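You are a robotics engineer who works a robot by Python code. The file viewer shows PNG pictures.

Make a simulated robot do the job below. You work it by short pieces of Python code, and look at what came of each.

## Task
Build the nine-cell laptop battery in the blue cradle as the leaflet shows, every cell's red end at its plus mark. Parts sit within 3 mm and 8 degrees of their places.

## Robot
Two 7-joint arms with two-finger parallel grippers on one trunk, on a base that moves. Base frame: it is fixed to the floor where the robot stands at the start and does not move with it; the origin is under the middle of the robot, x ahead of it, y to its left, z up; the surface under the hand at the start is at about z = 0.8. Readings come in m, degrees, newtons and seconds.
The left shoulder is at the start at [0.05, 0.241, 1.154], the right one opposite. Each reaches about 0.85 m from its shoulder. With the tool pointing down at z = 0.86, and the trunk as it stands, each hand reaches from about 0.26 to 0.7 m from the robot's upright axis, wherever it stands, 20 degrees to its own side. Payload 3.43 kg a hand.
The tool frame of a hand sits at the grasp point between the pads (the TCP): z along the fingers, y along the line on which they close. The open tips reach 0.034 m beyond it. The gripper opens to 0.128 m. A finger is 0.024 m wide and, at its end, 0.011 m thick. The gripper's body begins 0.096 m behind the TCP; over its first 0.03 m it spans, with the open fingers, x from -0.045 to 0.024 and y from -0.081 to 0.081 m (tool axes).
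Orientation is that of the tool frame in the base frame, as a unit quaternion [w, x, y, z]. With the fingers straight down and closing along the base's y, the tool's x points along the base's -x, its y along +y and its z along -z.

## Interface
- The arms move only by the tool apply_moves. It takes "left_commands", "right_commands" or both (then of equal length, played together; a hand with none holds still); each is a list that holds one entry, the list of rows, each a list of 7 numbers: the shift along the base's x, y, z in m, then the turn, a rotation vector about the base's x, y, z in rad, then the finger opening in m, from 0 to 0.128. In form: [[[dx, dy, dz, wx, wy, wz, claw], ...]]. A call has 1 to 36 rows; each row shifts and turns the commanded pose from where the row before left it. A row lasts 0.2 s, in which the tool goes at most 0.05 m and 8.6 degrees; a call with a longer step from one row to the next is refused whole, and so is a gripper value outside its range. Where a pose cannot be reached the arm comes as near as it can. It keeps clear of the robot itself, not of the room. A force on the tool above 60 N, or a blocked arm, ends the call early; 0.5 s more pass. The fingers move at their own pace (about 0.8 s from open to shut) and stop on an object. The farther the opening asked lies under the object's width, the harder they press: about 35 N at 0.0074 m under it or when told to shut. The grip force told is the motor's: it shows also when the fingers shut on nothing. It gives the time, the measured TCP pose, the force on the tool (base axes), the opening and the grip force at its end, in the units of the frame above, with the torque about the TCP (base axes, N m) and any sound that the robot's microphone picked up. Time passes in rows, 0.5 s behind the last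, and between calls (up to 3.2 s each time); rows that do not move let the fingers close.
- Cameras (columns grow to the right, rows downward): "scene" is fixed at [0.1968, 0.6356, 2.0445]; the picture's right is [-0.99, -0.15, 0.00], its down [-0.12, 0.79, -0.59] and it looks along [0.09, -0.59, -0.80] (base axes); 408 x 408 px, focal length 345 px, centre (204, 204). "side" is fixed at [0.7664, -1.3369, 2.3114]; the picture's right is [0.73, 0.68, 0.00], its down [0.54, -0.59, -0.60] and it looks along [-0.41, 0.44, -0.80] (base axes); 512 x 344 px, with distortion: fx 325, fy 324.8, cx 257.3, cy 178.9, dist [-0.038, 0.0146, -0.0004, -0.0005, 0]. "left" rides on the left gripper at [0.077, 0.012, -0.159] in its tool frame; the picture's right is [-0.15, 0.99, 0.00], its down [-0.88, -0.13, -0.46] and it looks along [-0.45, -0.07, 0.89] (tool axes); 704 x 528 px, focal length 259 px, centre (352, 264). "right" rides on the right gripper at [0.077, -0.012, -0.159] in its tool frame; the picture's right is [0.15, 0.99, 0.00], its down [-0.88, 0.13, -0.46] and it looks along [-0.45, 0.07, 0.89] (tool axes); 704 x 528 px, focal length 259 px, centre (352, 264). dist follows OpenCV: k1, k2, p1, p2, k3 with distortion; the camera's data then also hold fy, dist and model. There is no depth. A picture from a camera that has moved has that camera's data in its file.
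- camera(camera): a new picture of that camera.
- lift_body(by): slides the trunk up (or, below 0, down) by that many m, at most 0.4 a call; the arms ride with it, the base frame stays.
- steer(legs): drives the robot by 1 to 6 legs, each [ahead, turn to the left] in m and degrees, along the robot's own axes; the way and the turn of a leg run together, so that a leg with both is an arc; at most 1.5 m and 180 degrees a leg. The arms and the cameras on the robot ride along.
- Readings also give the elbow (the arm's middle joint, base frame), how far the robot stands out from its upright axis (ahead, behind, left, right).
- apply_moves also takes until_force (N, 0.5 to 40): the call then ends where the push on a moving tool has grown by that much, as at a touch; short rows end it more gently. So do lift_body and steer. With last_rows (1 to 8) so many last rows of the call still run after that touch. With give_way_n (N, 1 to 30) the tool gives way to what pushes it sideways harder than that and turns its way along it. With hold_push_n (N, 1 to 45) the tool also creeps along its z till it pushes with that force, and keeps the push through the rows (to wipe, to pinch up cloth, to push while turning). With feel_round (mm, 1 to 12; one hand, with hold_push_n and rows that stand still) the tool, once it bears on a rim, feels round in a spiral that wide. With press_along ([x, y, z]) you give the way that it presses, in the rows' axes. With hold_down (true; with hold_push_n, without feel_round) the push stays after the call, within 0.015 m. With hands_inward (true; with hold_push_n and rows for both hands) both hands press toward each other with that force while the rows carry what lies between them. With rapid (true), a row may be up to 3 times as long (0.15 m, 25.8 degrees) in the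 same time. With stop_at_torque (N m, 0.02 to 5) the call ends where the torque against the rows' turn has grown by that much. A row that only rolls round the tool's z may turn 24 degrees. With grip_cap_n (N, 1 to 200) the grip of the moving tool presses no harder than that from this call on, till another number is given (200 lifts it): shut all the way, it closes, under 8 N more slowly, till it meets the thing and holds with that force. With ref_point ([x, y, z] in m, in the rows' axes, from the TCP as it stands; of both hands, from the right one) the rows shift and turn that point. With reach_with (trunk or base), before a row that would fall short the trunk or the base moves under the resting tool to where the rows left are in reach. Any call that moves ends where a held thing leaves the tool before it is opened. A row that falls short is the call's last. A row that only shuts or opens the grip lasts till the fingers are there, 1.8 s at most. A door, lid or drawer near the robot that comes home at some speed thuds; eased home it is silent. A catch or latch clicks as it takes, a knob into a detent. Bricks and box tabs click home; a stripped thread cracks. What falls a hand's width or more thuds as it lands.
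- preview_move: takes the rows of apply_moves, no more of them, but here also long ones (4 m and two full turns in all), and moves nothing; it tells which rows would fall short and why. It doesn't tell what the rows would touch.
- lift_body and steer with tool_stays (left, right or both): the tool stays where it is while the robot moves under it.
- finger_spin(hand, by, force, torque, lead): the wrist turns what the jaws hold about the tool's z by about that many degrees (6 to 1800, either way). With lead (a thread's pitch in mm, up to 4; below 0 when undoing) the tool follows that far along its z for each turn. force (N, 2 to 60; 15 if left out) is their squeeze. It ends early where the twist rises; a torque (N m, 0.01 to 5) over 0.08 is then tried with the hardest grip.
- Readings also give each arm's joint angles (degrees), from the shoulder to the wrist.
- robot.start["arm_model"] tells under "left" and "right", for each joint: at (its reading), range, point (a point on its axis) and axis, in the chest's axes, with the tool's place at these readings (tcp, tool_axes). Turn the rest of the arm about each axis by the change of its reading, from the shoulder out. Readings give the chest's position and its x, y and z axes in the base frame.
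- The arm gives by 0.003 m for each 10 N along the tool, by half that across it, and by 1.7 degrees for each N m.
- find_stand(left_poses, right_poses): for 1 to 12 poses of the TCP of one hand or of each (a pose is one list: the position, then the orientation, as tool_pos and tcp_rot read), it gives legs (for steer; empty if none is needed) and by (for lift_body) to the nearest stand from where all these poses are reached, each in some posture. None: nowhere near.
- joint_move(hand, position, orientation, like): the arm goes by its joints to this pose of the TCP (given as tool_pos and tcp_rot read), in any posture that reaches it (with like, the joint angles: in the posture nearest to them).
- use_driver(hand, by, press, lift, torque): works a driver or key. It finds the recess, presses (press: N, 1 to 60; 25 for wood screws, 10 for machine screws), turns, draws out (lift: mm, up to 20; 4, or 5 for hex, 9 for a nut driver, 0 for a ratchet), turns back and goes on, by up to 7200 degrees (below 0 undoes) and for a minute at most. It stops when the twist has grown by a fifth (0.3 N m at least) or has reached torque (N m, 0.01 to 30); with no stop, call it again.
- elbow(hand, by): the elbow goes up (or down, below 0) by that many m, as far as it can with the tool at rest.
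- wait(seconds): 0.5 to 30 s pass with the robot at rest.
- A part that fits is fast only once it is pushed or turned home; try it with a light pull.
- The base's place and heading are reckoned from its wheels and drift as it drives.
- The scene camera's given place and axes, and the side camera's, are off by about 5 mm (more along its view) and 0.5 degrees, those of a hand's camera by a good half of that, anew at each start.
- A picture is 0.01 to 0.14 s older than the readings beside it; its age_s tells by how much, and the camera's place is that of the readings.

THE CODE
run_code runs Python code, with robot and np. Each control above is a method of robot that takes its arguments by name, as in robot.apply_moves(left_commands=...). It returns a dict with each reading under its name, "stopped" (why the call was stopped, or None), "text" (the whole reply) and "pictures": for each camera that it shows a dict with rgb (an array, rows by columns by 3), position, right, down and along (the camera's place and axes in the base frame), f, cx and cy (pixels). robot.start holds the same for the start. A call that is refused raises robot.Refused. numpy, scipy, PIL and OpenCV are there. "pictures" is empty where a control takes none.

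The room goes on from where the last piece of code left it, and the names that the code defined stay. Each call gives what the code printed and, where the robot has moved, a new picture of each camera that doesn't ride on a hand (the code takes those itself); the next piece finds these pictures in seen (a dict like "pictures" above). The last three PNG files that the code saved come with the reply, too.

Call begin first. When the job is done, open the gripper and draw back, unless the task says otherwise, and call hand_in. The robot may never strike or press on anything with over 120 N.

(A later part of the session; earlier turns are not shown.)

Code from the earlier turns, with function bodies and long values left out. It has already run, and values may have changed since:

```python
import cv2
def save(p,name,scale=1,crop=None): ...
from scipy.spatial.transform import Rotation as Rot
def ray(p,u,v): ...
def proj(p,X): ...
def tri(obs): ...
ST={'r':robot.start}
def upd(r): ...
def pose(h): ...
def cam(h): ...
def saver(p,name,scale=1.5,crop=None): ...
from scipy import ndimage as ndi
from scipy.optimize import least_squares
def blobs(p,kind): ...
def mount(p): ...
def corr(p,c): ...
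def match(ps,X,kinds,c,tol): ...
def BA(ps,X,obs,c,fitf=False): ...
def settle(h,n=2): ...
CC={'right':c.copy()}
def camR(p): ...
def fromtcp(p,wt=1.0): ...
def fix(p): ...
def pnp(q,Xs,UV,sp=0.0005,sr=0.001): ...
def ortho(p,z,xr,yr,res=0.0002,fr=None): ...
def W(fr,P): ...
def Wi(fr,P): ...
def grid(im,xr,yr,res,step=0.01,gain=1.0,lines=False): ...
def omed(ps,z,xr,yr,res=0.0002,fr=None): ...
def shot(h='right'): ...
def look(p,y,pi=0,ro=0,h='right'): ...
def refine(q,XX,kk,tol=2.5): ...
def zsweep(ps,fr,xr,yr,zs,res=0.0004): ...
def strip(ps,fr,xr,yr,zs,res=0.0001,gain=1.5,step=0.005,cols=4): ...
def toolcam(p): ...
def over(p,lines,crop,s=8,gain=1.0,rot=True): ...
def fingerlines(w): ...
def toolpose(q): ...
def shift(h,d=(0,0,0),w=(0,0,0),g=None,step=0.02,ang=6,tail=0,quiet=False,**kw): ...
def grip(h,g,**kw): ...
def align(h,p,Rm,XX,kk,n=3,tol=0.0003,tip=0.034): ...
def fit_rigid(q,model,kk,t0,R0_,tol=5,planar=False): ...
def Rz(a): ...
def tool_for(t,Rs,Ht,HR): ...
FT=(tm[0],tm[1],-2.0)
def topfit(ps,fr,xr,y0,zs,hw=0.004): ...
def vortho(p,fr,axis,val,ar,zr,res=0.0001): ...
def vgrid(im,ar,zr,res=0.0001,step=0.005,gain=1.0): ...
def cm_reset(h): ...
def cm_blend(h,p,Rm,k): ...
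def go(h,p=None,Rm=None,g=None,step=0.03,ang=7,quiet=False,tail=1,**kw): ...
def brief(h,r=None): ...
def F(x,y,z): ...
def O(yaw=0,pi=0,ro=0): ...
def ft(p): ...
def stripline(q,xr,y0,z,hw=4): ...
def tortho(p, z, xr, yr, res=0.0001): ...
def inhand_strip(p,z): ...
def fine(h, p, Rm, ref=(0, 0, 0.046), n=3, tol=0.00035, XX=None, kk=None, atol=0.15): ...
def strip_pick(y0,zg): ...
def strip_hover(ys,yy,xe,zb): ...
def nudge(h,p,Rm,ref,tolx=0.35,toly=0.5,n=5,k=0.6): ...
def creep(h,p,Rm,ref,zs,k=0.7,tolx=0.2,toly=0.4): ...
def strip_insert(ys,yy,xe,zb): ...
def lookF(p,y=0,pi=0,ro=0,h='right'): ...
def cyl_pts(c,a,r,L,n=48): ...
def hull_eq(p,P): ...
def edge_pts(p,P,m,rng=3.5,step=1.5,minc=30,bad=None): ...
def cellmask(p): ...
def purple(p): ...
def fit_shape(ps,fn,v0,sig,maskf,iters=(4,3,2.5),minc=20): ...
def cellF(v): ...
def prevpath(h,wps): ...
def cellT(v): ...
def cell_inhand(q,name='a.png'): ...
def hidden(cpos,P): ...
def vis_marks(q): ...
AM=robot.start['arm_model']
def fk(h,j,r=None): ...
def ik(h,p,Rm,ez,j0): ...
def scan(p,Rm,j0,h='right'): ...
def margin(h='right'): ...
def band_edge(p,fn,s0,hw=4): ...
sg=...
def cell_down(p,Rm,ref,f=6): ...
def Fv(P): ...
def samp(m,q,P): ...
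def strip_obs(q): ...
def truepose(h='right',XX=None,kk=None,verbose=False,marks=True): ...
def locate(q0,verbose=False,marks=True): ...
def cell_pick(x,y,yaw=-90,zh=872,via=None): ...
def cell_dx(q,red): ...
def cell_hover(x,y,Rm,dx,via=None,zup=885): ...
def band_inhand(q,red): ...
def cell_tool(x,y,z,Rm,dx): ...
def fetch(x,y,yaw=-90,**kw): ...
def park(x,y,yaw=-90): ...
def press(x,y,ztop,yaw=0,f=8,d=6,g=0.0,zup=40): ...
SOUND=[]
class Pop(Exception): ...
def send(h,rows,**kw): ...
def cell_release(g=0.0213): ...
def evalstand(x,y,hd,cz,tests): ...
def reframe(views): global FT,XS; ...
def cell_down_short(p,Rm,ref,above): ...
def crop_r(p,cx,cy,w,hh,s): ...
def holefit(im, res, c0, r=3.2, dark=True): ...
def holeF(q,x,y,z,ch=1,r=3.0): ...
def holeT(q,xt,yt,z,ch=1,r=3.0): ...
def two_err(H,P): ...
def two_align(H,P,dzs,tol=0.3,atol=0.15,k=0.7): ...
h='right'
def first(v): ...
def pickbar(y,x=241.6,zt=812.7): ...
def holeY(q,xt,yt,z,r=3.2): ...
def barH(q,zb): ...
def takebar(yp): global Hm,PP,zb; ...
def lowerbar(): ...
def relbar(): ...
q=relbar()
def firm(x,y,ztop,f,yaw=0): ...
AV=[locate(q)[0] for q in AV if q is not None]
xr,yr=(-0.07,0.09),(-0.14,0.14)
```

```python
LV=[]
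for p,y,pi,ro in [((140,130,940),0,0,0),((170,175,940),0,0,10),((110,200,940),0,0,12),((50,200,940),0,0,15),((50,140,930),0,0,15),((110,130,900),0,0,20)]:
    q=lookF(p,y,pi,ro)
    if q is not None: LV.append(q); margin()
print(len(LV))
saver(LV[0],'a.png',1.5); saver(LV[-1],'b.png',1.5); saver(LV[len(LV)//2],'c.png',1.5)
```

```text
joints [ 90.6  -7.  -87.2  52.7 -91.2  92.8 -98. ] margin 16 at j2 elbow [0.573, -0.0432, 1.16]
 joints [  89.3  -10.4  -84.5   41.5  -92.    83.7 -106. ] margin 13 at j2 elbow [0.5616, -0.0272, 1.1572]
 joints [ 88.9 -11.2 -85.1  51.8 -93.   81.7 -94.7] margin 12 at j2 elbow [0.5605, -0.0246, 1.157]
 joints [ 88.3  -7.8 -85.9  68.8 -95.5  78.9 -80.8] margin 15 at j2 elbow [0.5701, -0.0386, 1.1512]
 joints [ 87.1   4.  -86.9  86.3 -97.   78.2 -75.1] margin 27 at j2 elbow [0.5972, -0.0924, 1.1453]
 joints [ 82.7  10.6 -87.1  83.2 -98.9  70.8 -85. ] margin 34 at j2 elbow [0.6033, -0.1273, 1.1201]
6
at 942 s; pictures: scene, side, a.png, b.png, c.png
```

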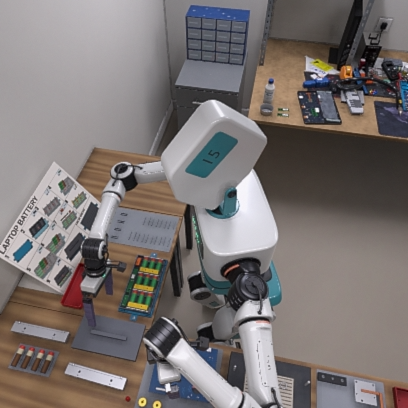

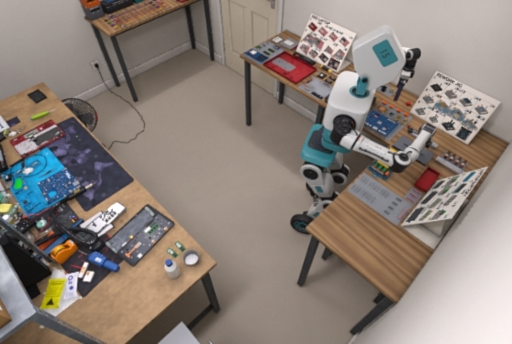

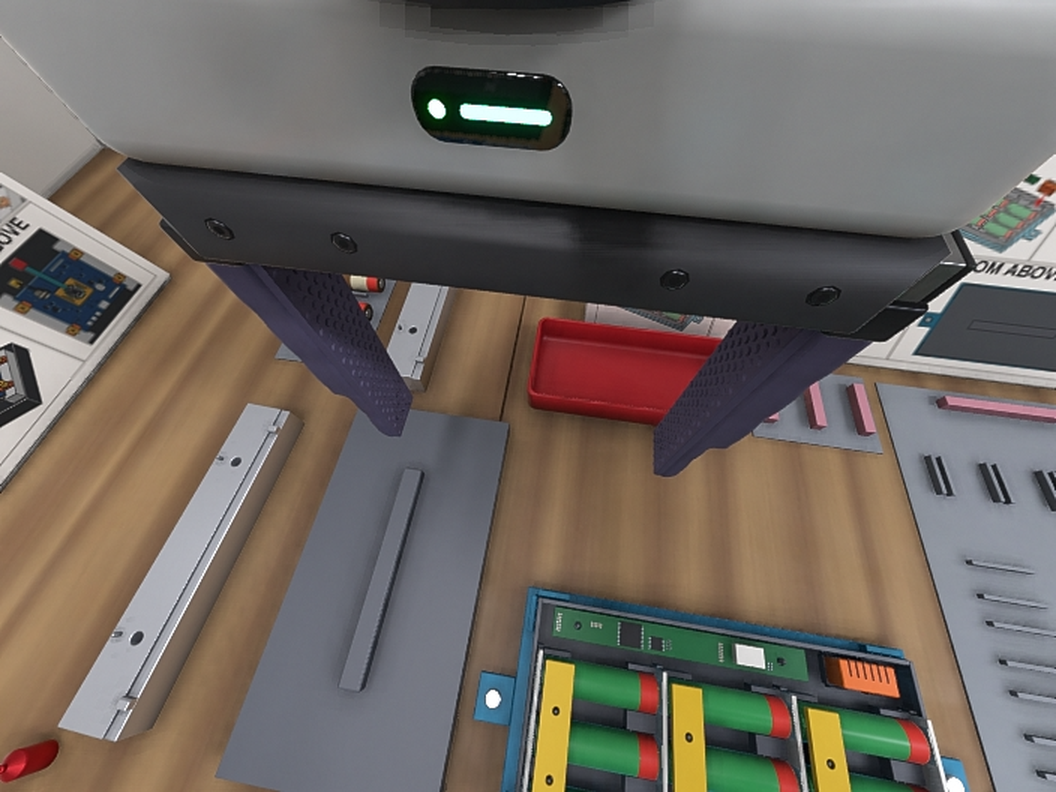

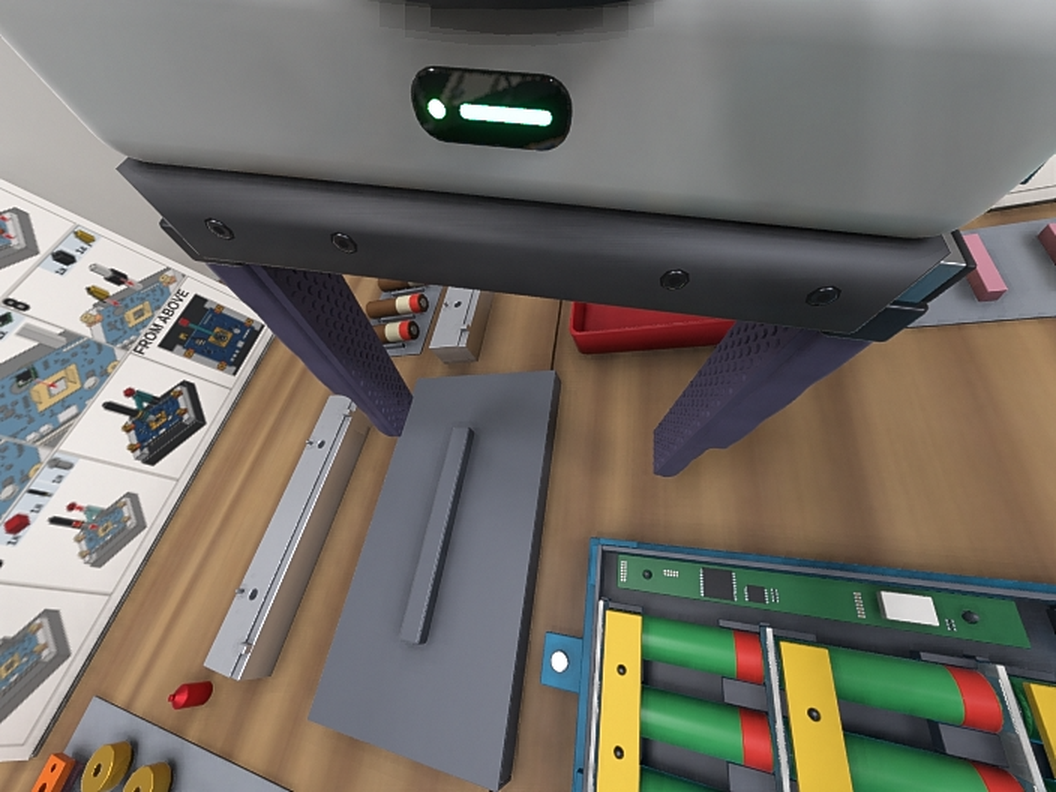

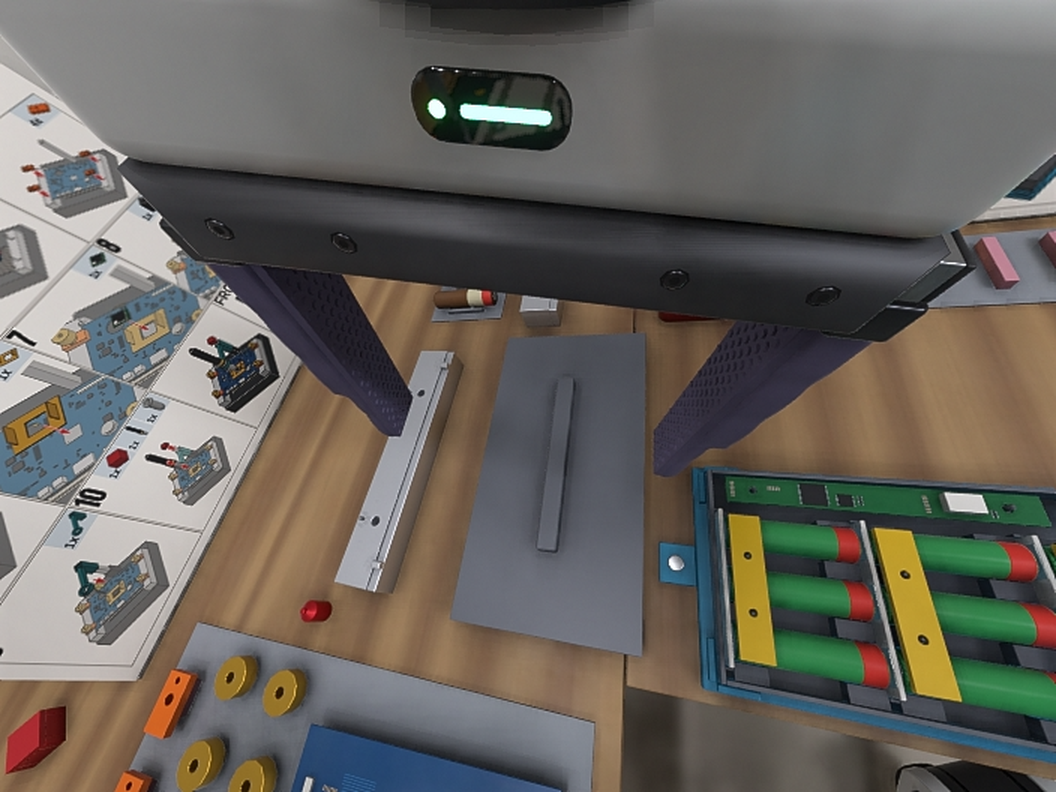

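```python
def uvr(X,Y,s=1.5): return (704-X/s,528-Y/s)
def tri2(obs):
    def res(P): return np.concatenate([proj(q,Fv(P))-np.array(uv) for q,uv in obs])
    s=least_squares(res,[60,220,830.]); return np.round(s.x,1),np.round(np.abs(s.fun).max(),1)
a_,b_,c_=LV[0],LV[5],LV[3]
print('FR',tri2([(a_,uvr(508,423)),(b_,uvr(555,371)),(c_,uvr(645,334))]))
print('NL',tri2([(a_,uvr(217,776)),(b_,uvr(310,719)),(c_,uvr(452,619))]))
print('NR',tri2([(b_,uvr(498,790)),(c_,uvr(642,654))]))
print('FL',tri2([(b_,uvr(415,378)),(c_,uvr(510,337))]))
print('hFL',tri2([(a_,uvr(405,468)),(b_,uvr(453,427)),(c_,uvr(558,377))]))
print('hNL',tri2([(a_,uvr(340,686)),(b_,uvr(401,640)),(c_,uvr(537,548))]))
print('hNR',tri2([(a_,uvr(358,689)),(b_,uvr(420,643)),(c_,uvr(556,550))]))
```

```text
FR (array([181.1, 150.6, 816.4]), np.float64(0.7))
NL (array([-44.2, 267.7, 819. ]), np.float64(0.7))
NR (array([-43.4, 148.8, 821.3]), np.float64(0.7))
FL (array([174.5, 263.5, 827.6]), np.float64(0.1))
hFL (array([131.1, 214.9, 830.1]), np.float64(0.3))
hNL (array([  4.1, 215.2, 826.7]), np.float64(1.4))
hNR (array([  4.4, 203.9, 825.8]), np.float64(1.2))
at 942 s; pictures: none, as the robot has not moved
```

```python
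LVr=[]
for q in LV:
    q2,pt,Rt,m=locate(q,verbose=False); print(m,np.round((q2['position']-q['position'])*1000,2)); LVr.append(q2)
xr,yr=(-0.06,0.2),(0.13,0.29)
ims=[grid(ortho(q,0.819,xr,yr,0.0004,FT),xr,yr,0.0004,step=0.02,gain=1.3) for q in LVr]
save(np.vstack([np.hstack(ims[:3]),np.hstack(ims[3:])]),'a.png')
```

```text
(0, 14) [ 0.32 -0.38 -0.32]
(0, 2) [ 0.62 -0.63 -0.06]
(0, 9) [ 0.93 -1.06 -0.03]
(0, 16) [ 0.54  0.12 -0.38]
(0, 16) [ 0.19 -0.5  -0.73]
(0, 12) [ 1.05 -0.12 -0.43]
at 942 s; pictures: a.png
```

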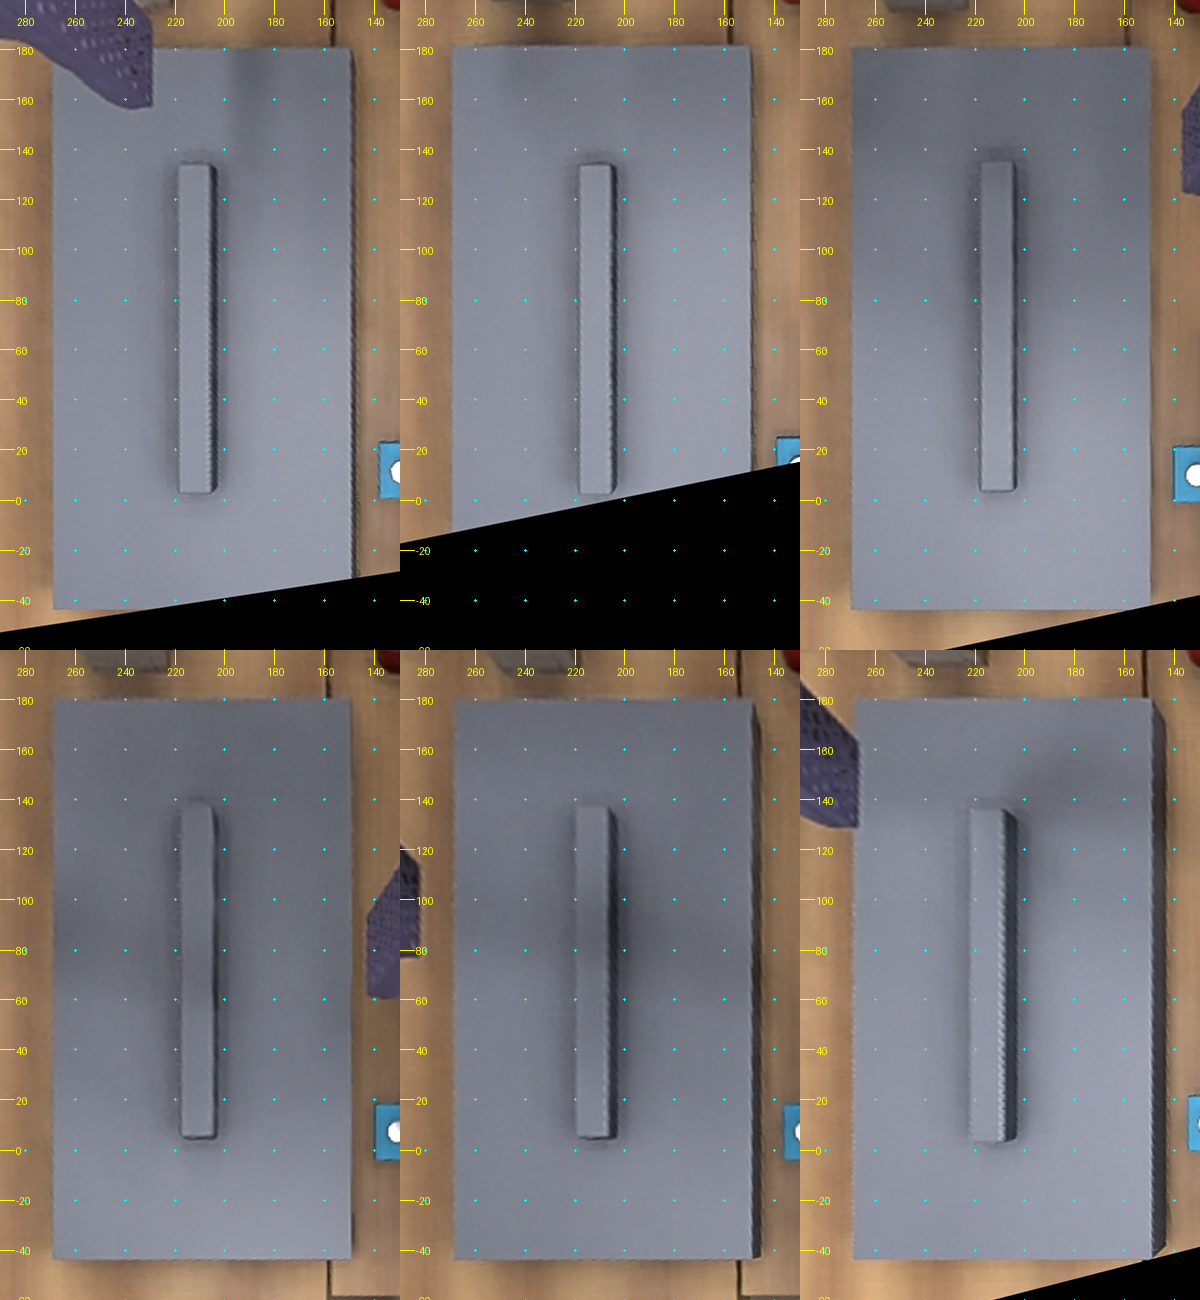

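```python
def edge_pts(q,chan,A,B,out,n=12,half=3.0,sign=0,thr=4,mask=None,wid=3):
    # edge from A to B (FT mm, 3D); out: unit 3D search direction; returns list of (t,uv)
    A=np.array(A,float);B=np.array(B,float);out=np.array(out,float); d=(B-A)/np.linalg.norm(B-A); s=np.arange(-half,half+1e-6,0.1); o=[]
    for t in np.linspace(0.05,0.95,n):
        P=(A+t*(B-A))[None,None]+np.linspace(-wid,wid,9)[:,None,None]*d+s[None,:,None]*out
        v=samp(chan,q,P)
        if v.min()<-900: continue
        if mask is not None and samp(mask,q,P).max()>0.2: continue
        g=ndi.gaussian_filter1d(v.mean(0),3,order=1)*10
        g=np.abs(g) if sign==0 else g*sign
        k=np.argmax(g)
        if k<3 or k>len(s)-4 or g[k]<thr: continue
        w=np.clip(g-0.6*g[k],0,None)*(np.abs(s-s[k])<1.2); so=(w*s).sum()/w.sum()
        o.append((t,proj(q,Fv(A+t*(B-A)+so*out))))
    return o
def lid_edges(v):
    cx,cy,yw,L,Wd,zt,hl,hw,zh,hx,hy,zb_=v; R=Rz(yw); c=np.array([cx,cy,0.])
    def P(x,y,z): return R@np.array([x,y,0.])+c+[0,0,z]
    E={'L':(P(-L/2,Wd/2,zt),P(L/2,Wd/2,zt),R@[0,1,0]),'R':(P(-L/2,-Wd/2,zt),P(L/2,-Wd/2,zt),R@[0,-1,0]),
       'F':(P(L/2,-Wd/2,zt),P(L/2,Wd/2,zt),R@[1,0,0]),'N':(P(-L/2,-Wd/2,zt),P(-L/2,Wd/2,zt),R@[-1,0,0]),
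       'Rb':(P(-L/2,-Wd/2,zb_),P(L/2,-Wd/2,zb_),R@[0,-1,0]),
       'hL':(P(hx-hl/2,hy+hw/2,zh),P(hx+hl/2,hy+hw/2,zh),R@[0,1,0]),'hR':(P(hx-hl/2,hy-hw/2,zh),P(hx+hl/2,hy-hw/2,zh),R@[0,-1,0]),
       'hF':(P(hx+hl/2,hy-2,zh),P(hx+hl/2,hy+2,zh),R@[1,0,0]),'hN':(P(hx-hl/2,hy-2,zh),P(hx-hl/2,hy+2,zh),R@[-1,0,0])}
    return E
def lineres(q,A,B,uv):
    a,b=proj(q,Fv(A)),proj(q,Fv(B)); t=(b-a)/np.linalg.norm(b-a); return (uv-a)@np.array([t[1],-t[0]])
lv=np.array([68.7,209.3,0,224.7,119.5,818,128,12,828,0,0,801.])
for it in range(3):
    E=lid_edges(lv); OB=[]
    for i,q in enumerate(LVr):
        a=q['rgb'].astype(float); br=a[...,2]-a[...,0]; gy=a.mean(2); cp=ft(q['position'])
        mk=ndi.binary_dilation(((a[...,2]-a[...,1])>14)&((a[...,0]-a[...,1])>1.5),iterations=2).astype(float); mk[325:]=1
        for k,(A,B,o) in E.items():
            if k in 'LF' or (k=='N' and cp[0]>-43): ch,sg=br,-1
            elif k=='R':
                if cp[1]<125: ch,sg=gy,-1
                elif cp[1]>140: ch,sg=br,-1
                else: continue
            elif k=='Rb':
                if cp[1]>100: continue
                ch,sg=gy,1
            elif k=='N': continue
            else: ch,sg=gy,-1
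            for t,uv in edge_pts(q,ch,A,B,o,n=2 if k in('hF','hN') else 10,half=2.5,sign=sg,thr=3,mask=mk,wid=2 if k in('hF','hN') else 3): OB.append((i,k,uv))
    def res(x):
        E=lid_edges(x[:12]); qs=[corr(q,np.r_[x[12+6*i:18+6*i],0]) for i,q in enumerate(LVr)]
        return np.r_[[lineres(qs[i],E[k][0],E[k][1],uv)/0.25 for i,k,uv in OB],(x[12:].reshape(-1,6)/np.r_[[0.0003]*3,[0.0007]*3]).ravel()]
    s=least_squares(res,np.r_[lv,np.zeros(36)],x_scale=np.r_[np.ones(12),np.full(36,0.001)],loss='soft_l1'); lv=s.x[:12]
    print(np.round(lv,2),len(OB),np.round(np.std(s.fun[:len(OB)])*0.25,2))
from collections import Counter; print(Counter(k for i,k,uv in OB))
```

```text
[ 68.76 209.68   0.03 226.01 120.16 817.74 127.49  12.24 826.85  -0.03  -0.18 801.03] 363 0.2
[ 68.77 209.68   0.03 226.02 120.17 817.73 127.48  12.25 826.84  -0.04  -0.18 801.02] 362 0.2
[ 68.77 209.68   0.03 226.02 120.17 817.74 127.48  12.25 826.84  -0.04  -0.18 801.03] 362 0.2
Counter({'hL': 60, 'hR': 60, 'F': 56, 'L': 55, 'R': 49, 'N': 39, 'Rb': 20, 'hF': 12, 'hN': 11})
at 942 s; pictures: none, as the robot has not moved
```

```python
go('right',F(110,60,940),O(0),quiet=True); go('right',F(90,-190,950),O(0),quiet=True,tail=2); margin('right')
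cm_reset('left'); brief('left'); margin('left'); print(AM['left']['range'])
for yw in (90,-90):
    print(yw,prevpath('left',[(F(0,260,1000),O(0)),(F(68.8,209.7,920),O(0)),(F(68.8,209.7,853),O(0)),(F(68.8,209.7,930),O(0)),(F(40,110,930),O(yw/2)),(F(9.2,0,930),O(yw)),(F(9.2,0,870),O(yw))]))
```

```text
joints [ 90.7  56.6 -84.7 127.2 -86.4  94.2 -86.8] margin 17 at j4 elbow [0.5668, -0.3692, 1.1668]
l t 944.9 FT [-197.6  309.4 1072.6] ypr [20.4 -0.1 -0. ] F [1.4, 0.2, 0.3] M [-0.01, 0.01, 0.02] w 0.1278 gf 0.0 
 joints [ 105.3   85.4  -71.5  128.8  -66.2  114.9 -131.1] margin 0 at j6 elbow [0.07, 0.5489, 1.1779]
[[-66.0, 170.0], [-23.0, 147.0], [-147.0, 147.0], [2.0, 144.0], [-164.0, 164.0], [-115.0, 115.0], [-172.0, 172.0]]
90 every row is in reach
-90 left hand would fall short: row 7, 8, 9 (row 7: joint 7 at its end (1 is at the shoulder); short by 0.051 m and 20.0 degrees; another posture of the arm reaches the last pose; with reach_with the robot looks for a place from which the rows are in reach)
at 945 s; pictures: scene, side
```

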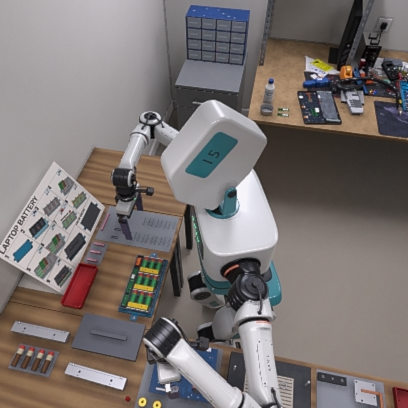

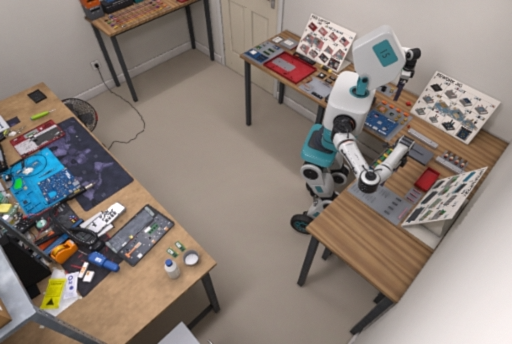

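```python
hl='left'
go(hl,F(-40,260,1020),O(5),quiet=True); margin(hl)
go(hl,F(68.8,209.7,950),O(0),tail=2); margin(hl)
LL=[cam(hl)]
go(hl,F(40,110,940),O(45),quiet=True,tail=2); margin(hl); LL.append(cam(hl))
go(hl,F(9.2,30,930),O(90),tail=2); margin(hl); LL.append(cam(hl))
saver(LL[0],'a.png',1.5); saver(LL[2],'b.png',1.5)
print(LL[0].keys()); print(CC)
```

```text
joints [  96.2   56.1  -79.   112.6  -80.3  103.8 -139. ] margin 11 at j6 elbow [0.2286, 0.5455, 1.1836]
l t 948.2 FT [ 69.6 209.1 951.2] ypr [-2.1 -0.  -0.1] F [0.2, -0.1, 0.4] M [0.01, -0.02, 0.01] w 0.1278 gf 0.0 
 joints [  89.1   35.9  -83.9   93.6  -90.3   95.5 -144.7] margin 20 at j6 elbow [0.3269, 0.4969, 1.1575]
 joints [ 86.9  28.1 -84.6 104.4 -91.9  94.4 -81.6] margin 21 at j6 elbow [0.3547, 0.4684, 1.1538]
l t 952.1 FT [  9.7  31.  930.5] ypr [88.1  0.2  0.2] F [-0.8, -0.6, -0.5] M [0.0, -0.02, -0.01] w 0.1278 gf 0.1 
 joints [ 85.8  18.6 -84.9 109.4 -92.4  94.8 -21.8] margin 20 at j6 elbow [0.3895, 0.4305, 1.1423]
dict_keys(['position', 'right', 'down', 'along', 'f', 'cx', 'cy', 'age_s', 'rgb', 'tcp', 'R'])
{'right': array([-0.0001,  0.0018,  0.0044, -0.0008,  0.0014, -0.0029,  0.    ])}
at 952 s; pictures: scene, side, a.png, b.png
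```

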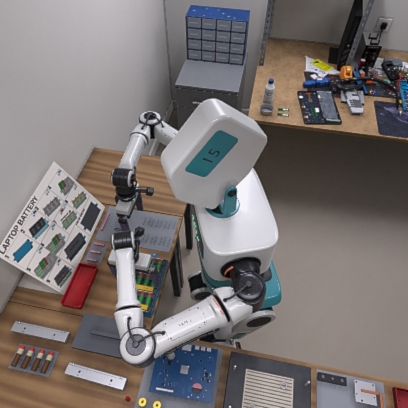

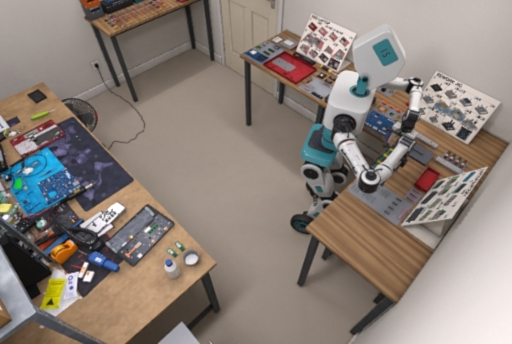

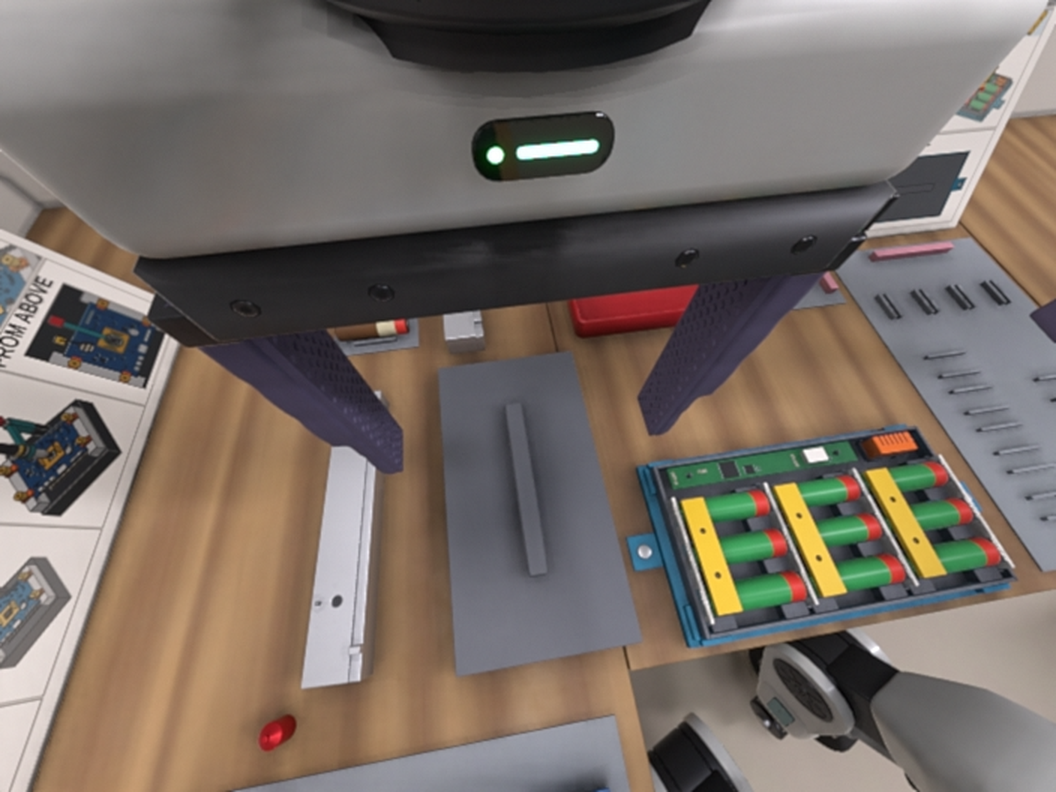

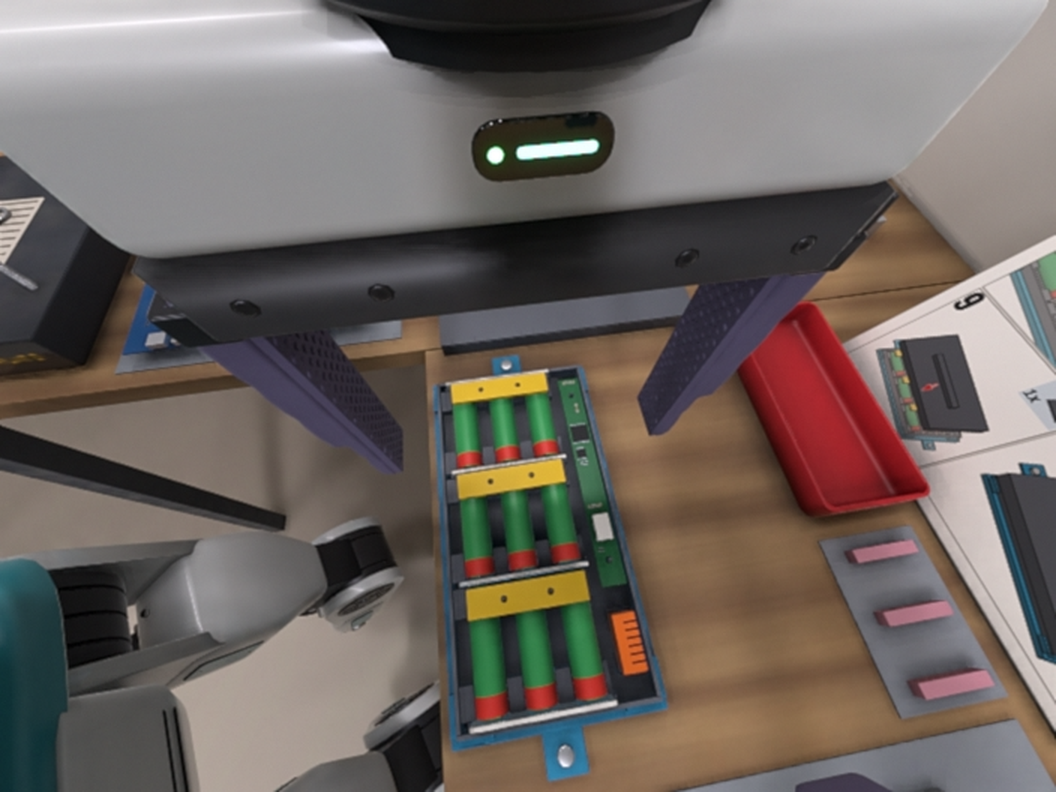

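```python
go('right',F(110,-240,960),O(0),quiet=True)
RF=[]
for p,y in [((40,0,905),90),((9.2,30,905),90),((-20,0,905),90),((9.2,-20,905),90),((9.2,0,905),90),((9.2,0,890),90),((9.2,0,878),90)]:
    go(hl,F(*p),O(y),quiet=True,tail=2,step=0.02); RF.append(cam(hl))
go(hl,F(9.2,0,920),O(90),quiet=True,tail=1); margin(hl)
BH=np.array([np.median([holeF(q,x,y,833.2,ch=0)[0] for q in AV],0) for y in (94.6,24.2,-46.25) for x in (-14,14)]); print(np.round(BH,2))
for q in RF[4:]: print(np.round(np.array([holeF(q,x,y,833.2,ch=0,r=4)[0] for x,y in BH])-BH,1).ravel())
xr,yr=(-0.07,0.09),(-0.15,0.15)
save(grid(ortho(RF[5],0.8292,xr,yr,0.00025,FT),xr,yr,0.00025),'a.png'); saver(RF[6],'b.png',1.5)
```

```text
joints [ 84.9  13.6 -86.  107.8 -93.8  94.1 -18.5] margin 21 at j6 elbow [0.4036, 0.4022, 1.1373]
[[-13.78  94.24]
 [ 14.13  94.18]
 [-14.24  24.  ]
 [ 13.7   24.22]
 [-13.98 -46.88]
 [ 14.02 -47.04]]
[-2.1 -2.6 -2.3 -2.5 -1.7 -2.1 -1.9 -2.  -1.3 -1.2 -1.7 -1. ]
[-2.2 -1.8 -2.4 -1.7 -1.8 -1.4 -2.  -1.2 -1.4 -0.7 -1.7 -0.4]
[ 1.4  2.1  0.8  3.1 -1.7 -2.2 -2.1 -2.2 -1.3 -1.1 -1.8 -0.9]
at 960 s; pictures: scene, side, a.png, b.png
```

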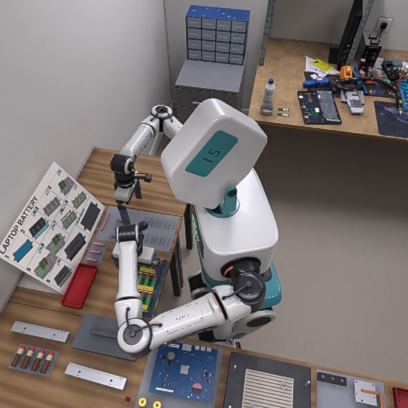

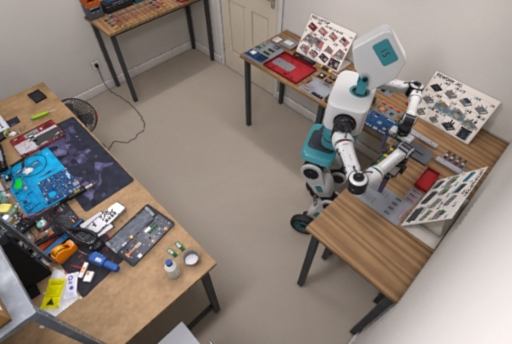

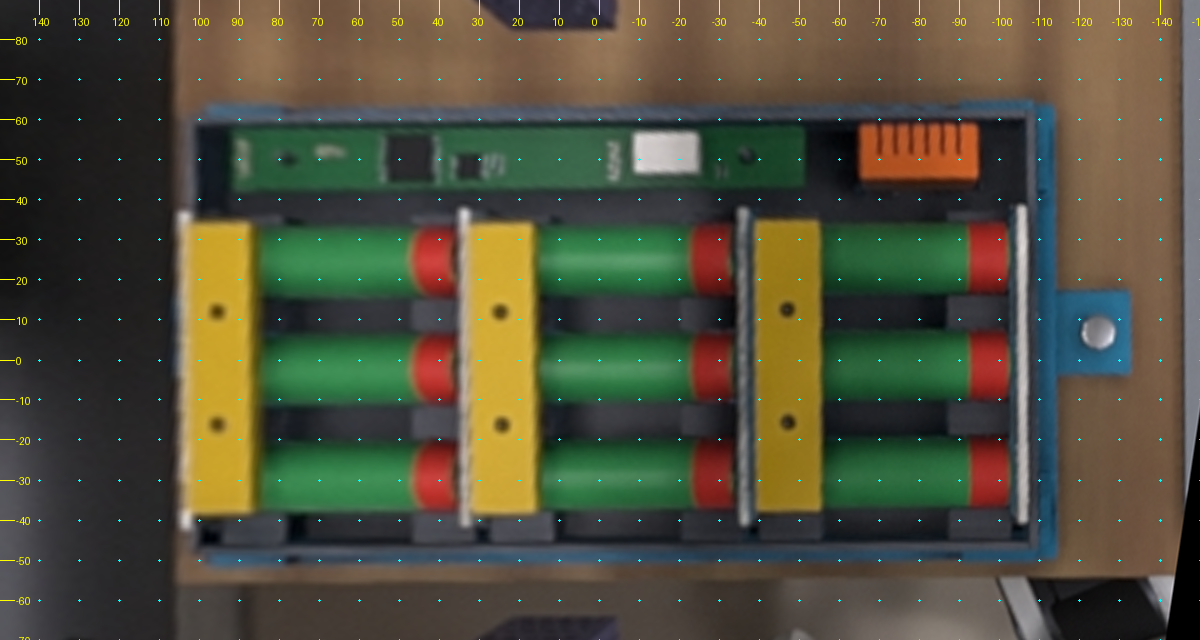

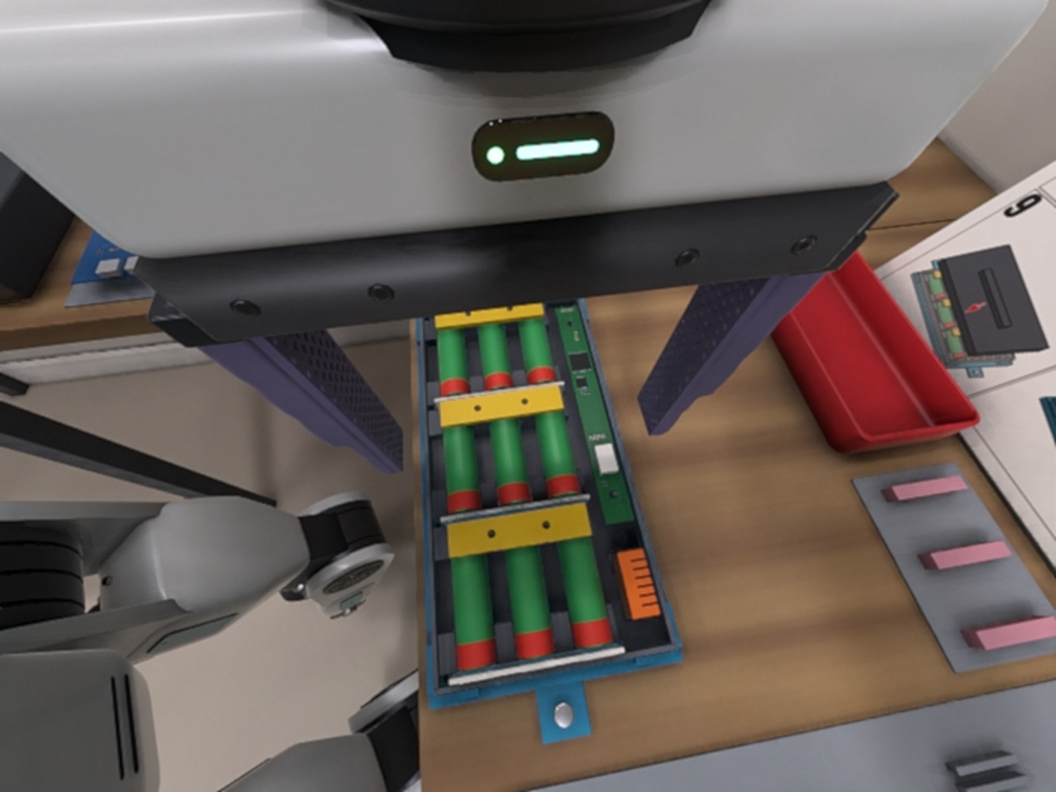

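```python
ALLL=LL+RF
# nominal mount from given data
Ms=np.array([q['R'].T@(np.array(q['position'])-q['tcp']) for q in ALLL]); LMt=Ms.mean(0); LMR=Rot.from_matrix([q['R'].T@camR(q) for q in ALLL]).mean().as_matrix(); print(LMt,Ms.std(0))
def lfrom(p,wt=0.55):
    q=dict(p); pos=p['tcp']+p['R']@LMt; Rc=p['R']@LMR
    q['position']=wt*pos+(1-wt)*np.array(p['position'])
    q['right'],q['down'],q['along']=Rot.from_matrix([Rc,camR(p)]).mean([wt,1-wt]).as_matrix().T
    return q
LQ=[lfrom(q) for q in ALLL]
def hole_obs(q):
    o=[]
    for x,y in BH:
        uv=proj(q,Fv([x,y,833.2]))
        if uv[1]>308 or uv[1]<6 or uv[0]<6 or uv[0]>698: continue
        c_,d=holeF(q,x,y,833.2,ch=0,r=3.6)
        ring=samp(q['rgb'][...,0].astype(float)-q['rgb'][...,2],q,np.array([[c_[0]+5*np.cos(a),c_[1]+5*np.sin(a),833.2] for a in np.arange(0,6.28,0.5)]))
        if ring.min()<35 or not 2.5<d<5.5: continue
        o.append(([x,y,833.2],proj(q,Fv([*c_,833.2]))))
    return o
def anchors(q):
    ho=hole_obs(q); so=strip_obs(q); A={}
    A['XX']=Fv([a[0] for a in ho]) if ho else np.zeros((0,3)); A['UV']=np.array([a[1] for a in ho]).reshape(-1,2)
    if so:
        LP=Fv([a[0] for a in so]); LU=np.array([a[2] for a in so]); T_=np.cross(np.array([a[1] for a in so],float),[0,0,1.])
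        tg=proj(q,Fv(np.array([a[0] for a in so])+T_))-proj(q,LP); N=np.stack([tg[:,1],-tg[:,0]],1); N/=np.linalg.norm(N,axis=1)[:,None]
    else: LP=np.zeros((0,3));LU=np.zeros((0,2));N=np.zeros((0,2))
    A.update(LP=LP,LU=LU,N=N); return A
def ares(q,A): return np.r_[((proj(q,A['XX'])-A['UV'])/0.3).ravel(),((proj(q,A['LP'])-A['LU'])*A['N']).sum(1)/0.35]
CL=np.zeros(6); PV=np.zeros((len(LQ),6))
for it in range(4):
    qs=[corr(q,np.r_[CL+PV[i],0]) for i,q in enumerate(LQ)]; AS=[anchors(q) for q in qs]
    if it==0:
        for A in AS: A.update(LP=np.zeros((0,3)),LU=np.zeros((0,2)),N=np.zeros((0,2)))
    def res(x):
        return np.concatenate([ares(corr(q,np.r_[x[:6]+x[6+6*i:12+6*i],0]),AS[i]) for i,q in enumerate(LQ)]+[(x[6:].reshape(-1,6)/np.r_[[0.0004]*3,[0.001]*3]).ravel(),x[:6]/np.r_[[0.004]*3,[0.006]*3]])
    s=least_squares(res,np.r_[CL,PV.ravel()],x_scale=0.001,loss='soft_l1',f_scale=1.5); CL=s.x[:6]; PV=s.x[6:].reshape(-1,6)
    print(np.round(CL*1000,2),[(len(A['XX']),len(A['LP'])) for A in AS],np.round(np.std(s.fun),2))
print(np.round(PV*1000,2))
qs=[corr(q,np.r_[CL+PV[i],0]) for i,q in enumerate(LQ)]
xr,yr=(-0.07,0.09),(-0.15,0.15)
save(grid(omed(qs[3:],0.8232,xr,yr,0.00022,FT),xr,yr,0.00022,gain=1.4),'a.png')
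```

```text
[ 0.0771  0.0114 -0.1586] [0.0005 0.0005 0.0007]
[-1.67  1.94 -1.95  1.7  -0.75  4.5 ] [(6, 0), (6, 0), (6, 0), (6, 0), (6, 0), (4, 0), (4, 0), (5, 0), (4, 0), (4, 0)] 0.44
[-1.42  1.89 -1.87  1.51 -1.99  4.77] [(6, 25), (6, 25), (6, 25), (6, 19), (6, 26), (5, 19), (4, 21), (6, 17), (4, 14), (4, 14)] 0.57
[-1.48  1.88 -1.87  1.51 -1.74  4.82] [(6, 23), (6, 25), (6, 25), (6, 19), (6, 26), (5, 19), (4, 21), (6, 19), (4, 14), (4, 14)] 0.57
[-1.48  1.89 -1.86  1.54 -1.73  4.88] [(6, 23), (6, 25), (6, 25), (6, 19), (6, 26), (5, 19), (4, 21), (6, 19), (4, 14), (4, 14)] 0.57
[[-0.24  0.39  0.44 -0.72  0.2  -0.49]
 [-0.08  0.72  0.13 -0.69 -0.56  0.09]
 [-0.34 -0.49 -0.1   0.71 -0.53 -0.11]
 [ 0.09 -0.45 -0.37  0.74  0.23 -0.17]
 [ 0.44 -0.16 -0.45  0.44  0.49  0.25]
 [ 0.27  0.27  0.08 -0.34  0.31  0.24]
 [ 0.08 -1.31  0.18  0.8   0.04  0.23]
 [ 0.26  0.18  0.27 -0.32  0.26  0.21]
 [-0.2   0.12  0.16 -0.31 -0.22 -0.1 ]
 [-0.27  0.13 -0.48 -0.18 -0.31 -0.03]]
at 960 s; pictures: a.png
```

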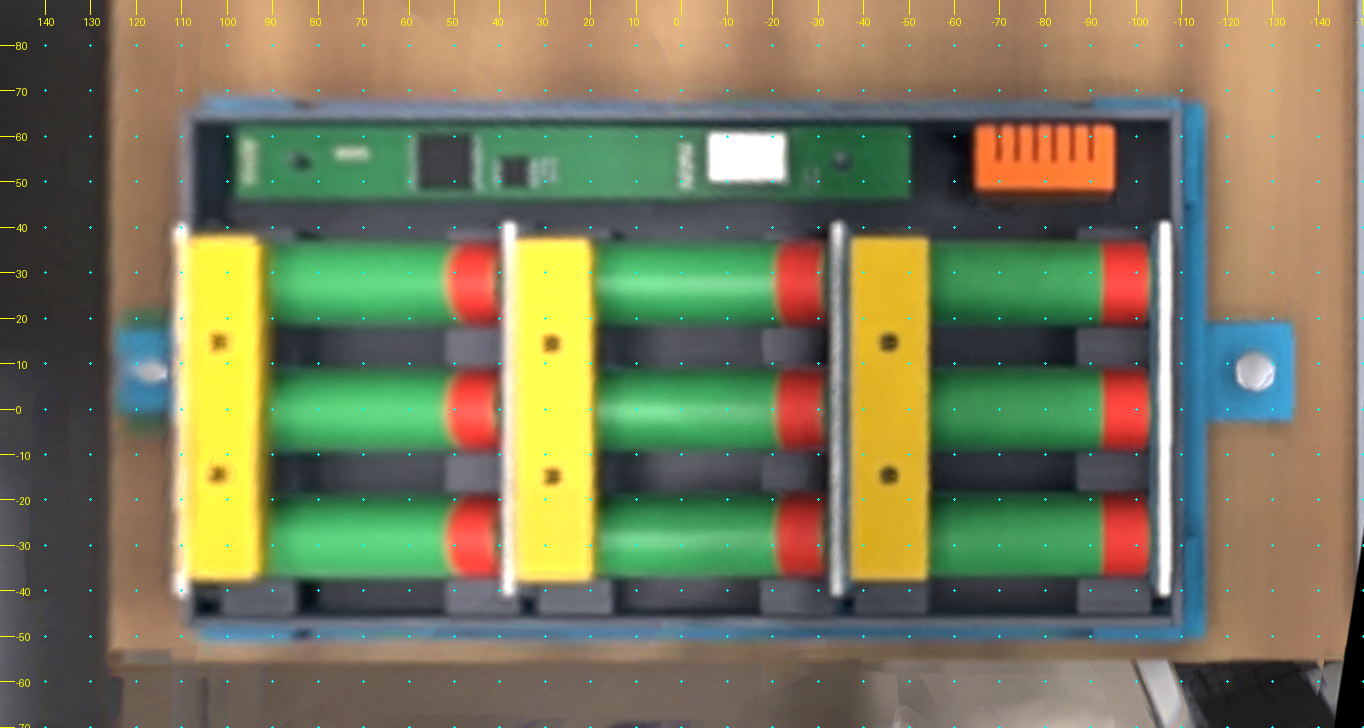

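```python
def lfix(p): return corr(lfrom(p),np.r_[CL,0])
def lshot(): return lfix(cam('left'))
_t=dict(position=LMt.copy(),f=259.0); _t['right'],_t['down'],_t['along']=LMR.T; _t=corr(_t,np.r_[CL,0]); LCt,LCR=_t['position'],camR(_t)
def ltool(q): Rt=camR(q)@LCR.T; return np.array(q['position'])-Rt@LCt,Rt
def ltoolcam(p): q=dict(p); q['position']=LCt; q['right'],q['down'],q['along']=LCR.T; return q
RQ=qs[3:]; ref=RQ[5]
def gray(q):
    g=np.log(q['rgb'].astype(np.float32)@np.array([0.45,0.35,0.2],np.float32)+8); g=g-cv2.GaussianBlur(g,(0,0),6)
    return np.clip(128+220*g,0,255).astype(np.uint8)
mask=np.zeros((528,704),np.uint8); mask[8:290,8:696]=255
mask[ndi.binary_dilation(purple(ref)>0,iterations=10)]=0
poly=proj(ref,Fv([[-56,-116,850],[74,-116,850],[74,200,850],[-56,200,850]]))
cv2.fillPoly(mask,[poly.astype(np.int32)],0)
pts=cv2.goodFeaturesToTrack(gray(ref),200,0.02,7,mask=mask,blockSize=7).reshape(-1,2)
def planept(q,uv,z):
    d=np.array([ray(q,u,v) for u,v in uv]); return np.array(q['position'])+d*((z-q['position'][2])/d[:,2])[:,None]
def klt(q,init):
    g0,g1=gray(ref),gray(q); p1=(init-0.5).astype(np.float32).reshape(-1,1,2).copy()
    p1,st,er=cv2.calcOpticalFlowPyrLK(g0,g1,pts.reshape(-1,1,2),p1,winSize=(15,15),maxLevel=1,flags=cv2.OPTFLOW_USE_INITIAL_FLOW)
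    return p1.reshape(-1,2)+0.5,(st.ravel()>0)&(er.ravel()<14)
UV0=pts+0.5
X0=planept(ref,UV0,0.805); off=np.array([ft(x)[0]<-58 and ft(x)[1]<150 for x in X0]); X0[off]=planept(ref,UV0[off],0.2)
XL=X0.copy()
for it in range(2):
    TR=[klt(q,proj(q,XL)) for q in RQ]; err=np.full(len(pts),9.)
    for j in range(len(pts)):
        ob=[(RQ[i],*TR[i][0][j]) for i in range(7) if TR[i][1][j]]
        if len(ob)<5: continue
        X,e=tri(ob); XL[j]=X; err[j]=np.abs(np.array(e)).max()
    print((err<0.8).sum(),len(pts))
good=err<0.8
im=ref['rgb'].copy()
for j in np.where(good)[0]: cv2.circle(im,tuple(int(v) for v in UV0[j]),3,(0,255,0),1)
saver(dict(rgb=im),'a.png',1.5); print(np.round([ft(x) for x in XL[good]]).astype(int).tolist())
```

```text
58 103
59 103
[[306, -25, 840], [-278, 51, 513], [181, -176, 808], [307, 4, 843], [-375, -55, 137], [-409, -2, 617], [278, -30, 813], [-210, -3, 406], [-234, 22, 472], [-232, 84, 419], [7, -127, 806], [179, -183, 807], [221, -130, 811], [274, -25, 830], [221, -92, 812], [-203, 28, 435], [299, 1, 829], [221, -56, 813], [300, 16, 831], [-249, 60, 470], [7, -133, 805], [295, 7, 825], [-277, -30, 436], [-261, 1, 506], [-376, 16, 683], [-323, -28, 649], [-220, -184, 466], [222, -97, 812], [216, -56, 809], [308, -28, 844], [221, -136, 811], [-255, 9, 462], [288, 13, 824], [-217, 42, 427], [217, -91, 810], [-395, -57, 139], [207, -181, 807], [-352, 48, 644], [-203, 14, 427], [-178, -175, 478], [293, 18, 828], [-170, -182, 455], [218, -97, 807], [-253, -24, 424], [-309, -41, 643], [210, -29, 807], [205, -173, 809], [217, -127, 809], [216, -133, 809], [-280, -16, 454], [-243, -7, 383], [302, 5, 839], [208, -44, 803], [204, -24, 805], [209, -145, 802], [204, -24, 828], [-332, -61, 624], [303, 9, 833], [-253, -173, 580]]
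at 960 s; pictures: a.png
```

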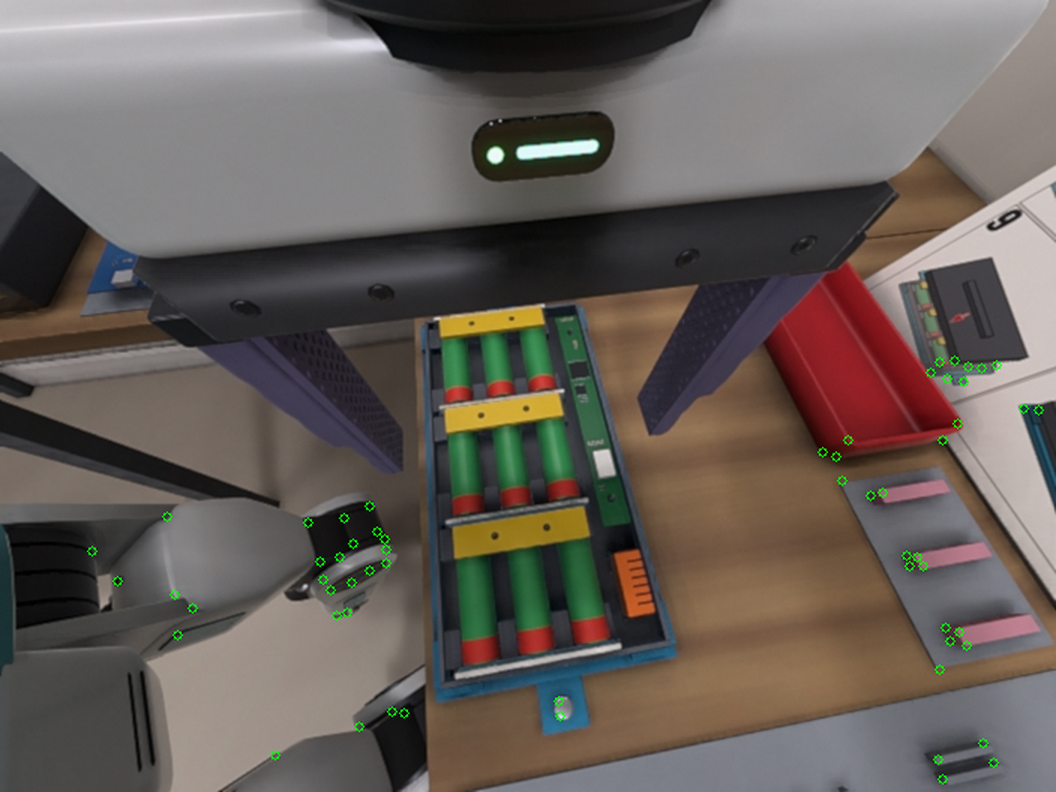

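```python
keep=good&(XL[:,2]>0.795)
# re-anchor landmarks on the reference rays
XK=np.array([planept(ref,UV0[j:j+1],XL[j,2])[0] for j in range(len(pts))])
xr,yr=(-0.08,0.2),(-0.19,-0.10)
ims=[grid(omed(RQ,z,xr,yr,0.0003,FT),xr,yr,0.0003,gain=1.3) for z in (0.801,0.805,0.809)]
save(np.hstack(ims),'a.png')
```

```text
at 960 s; pictures: a.png
```

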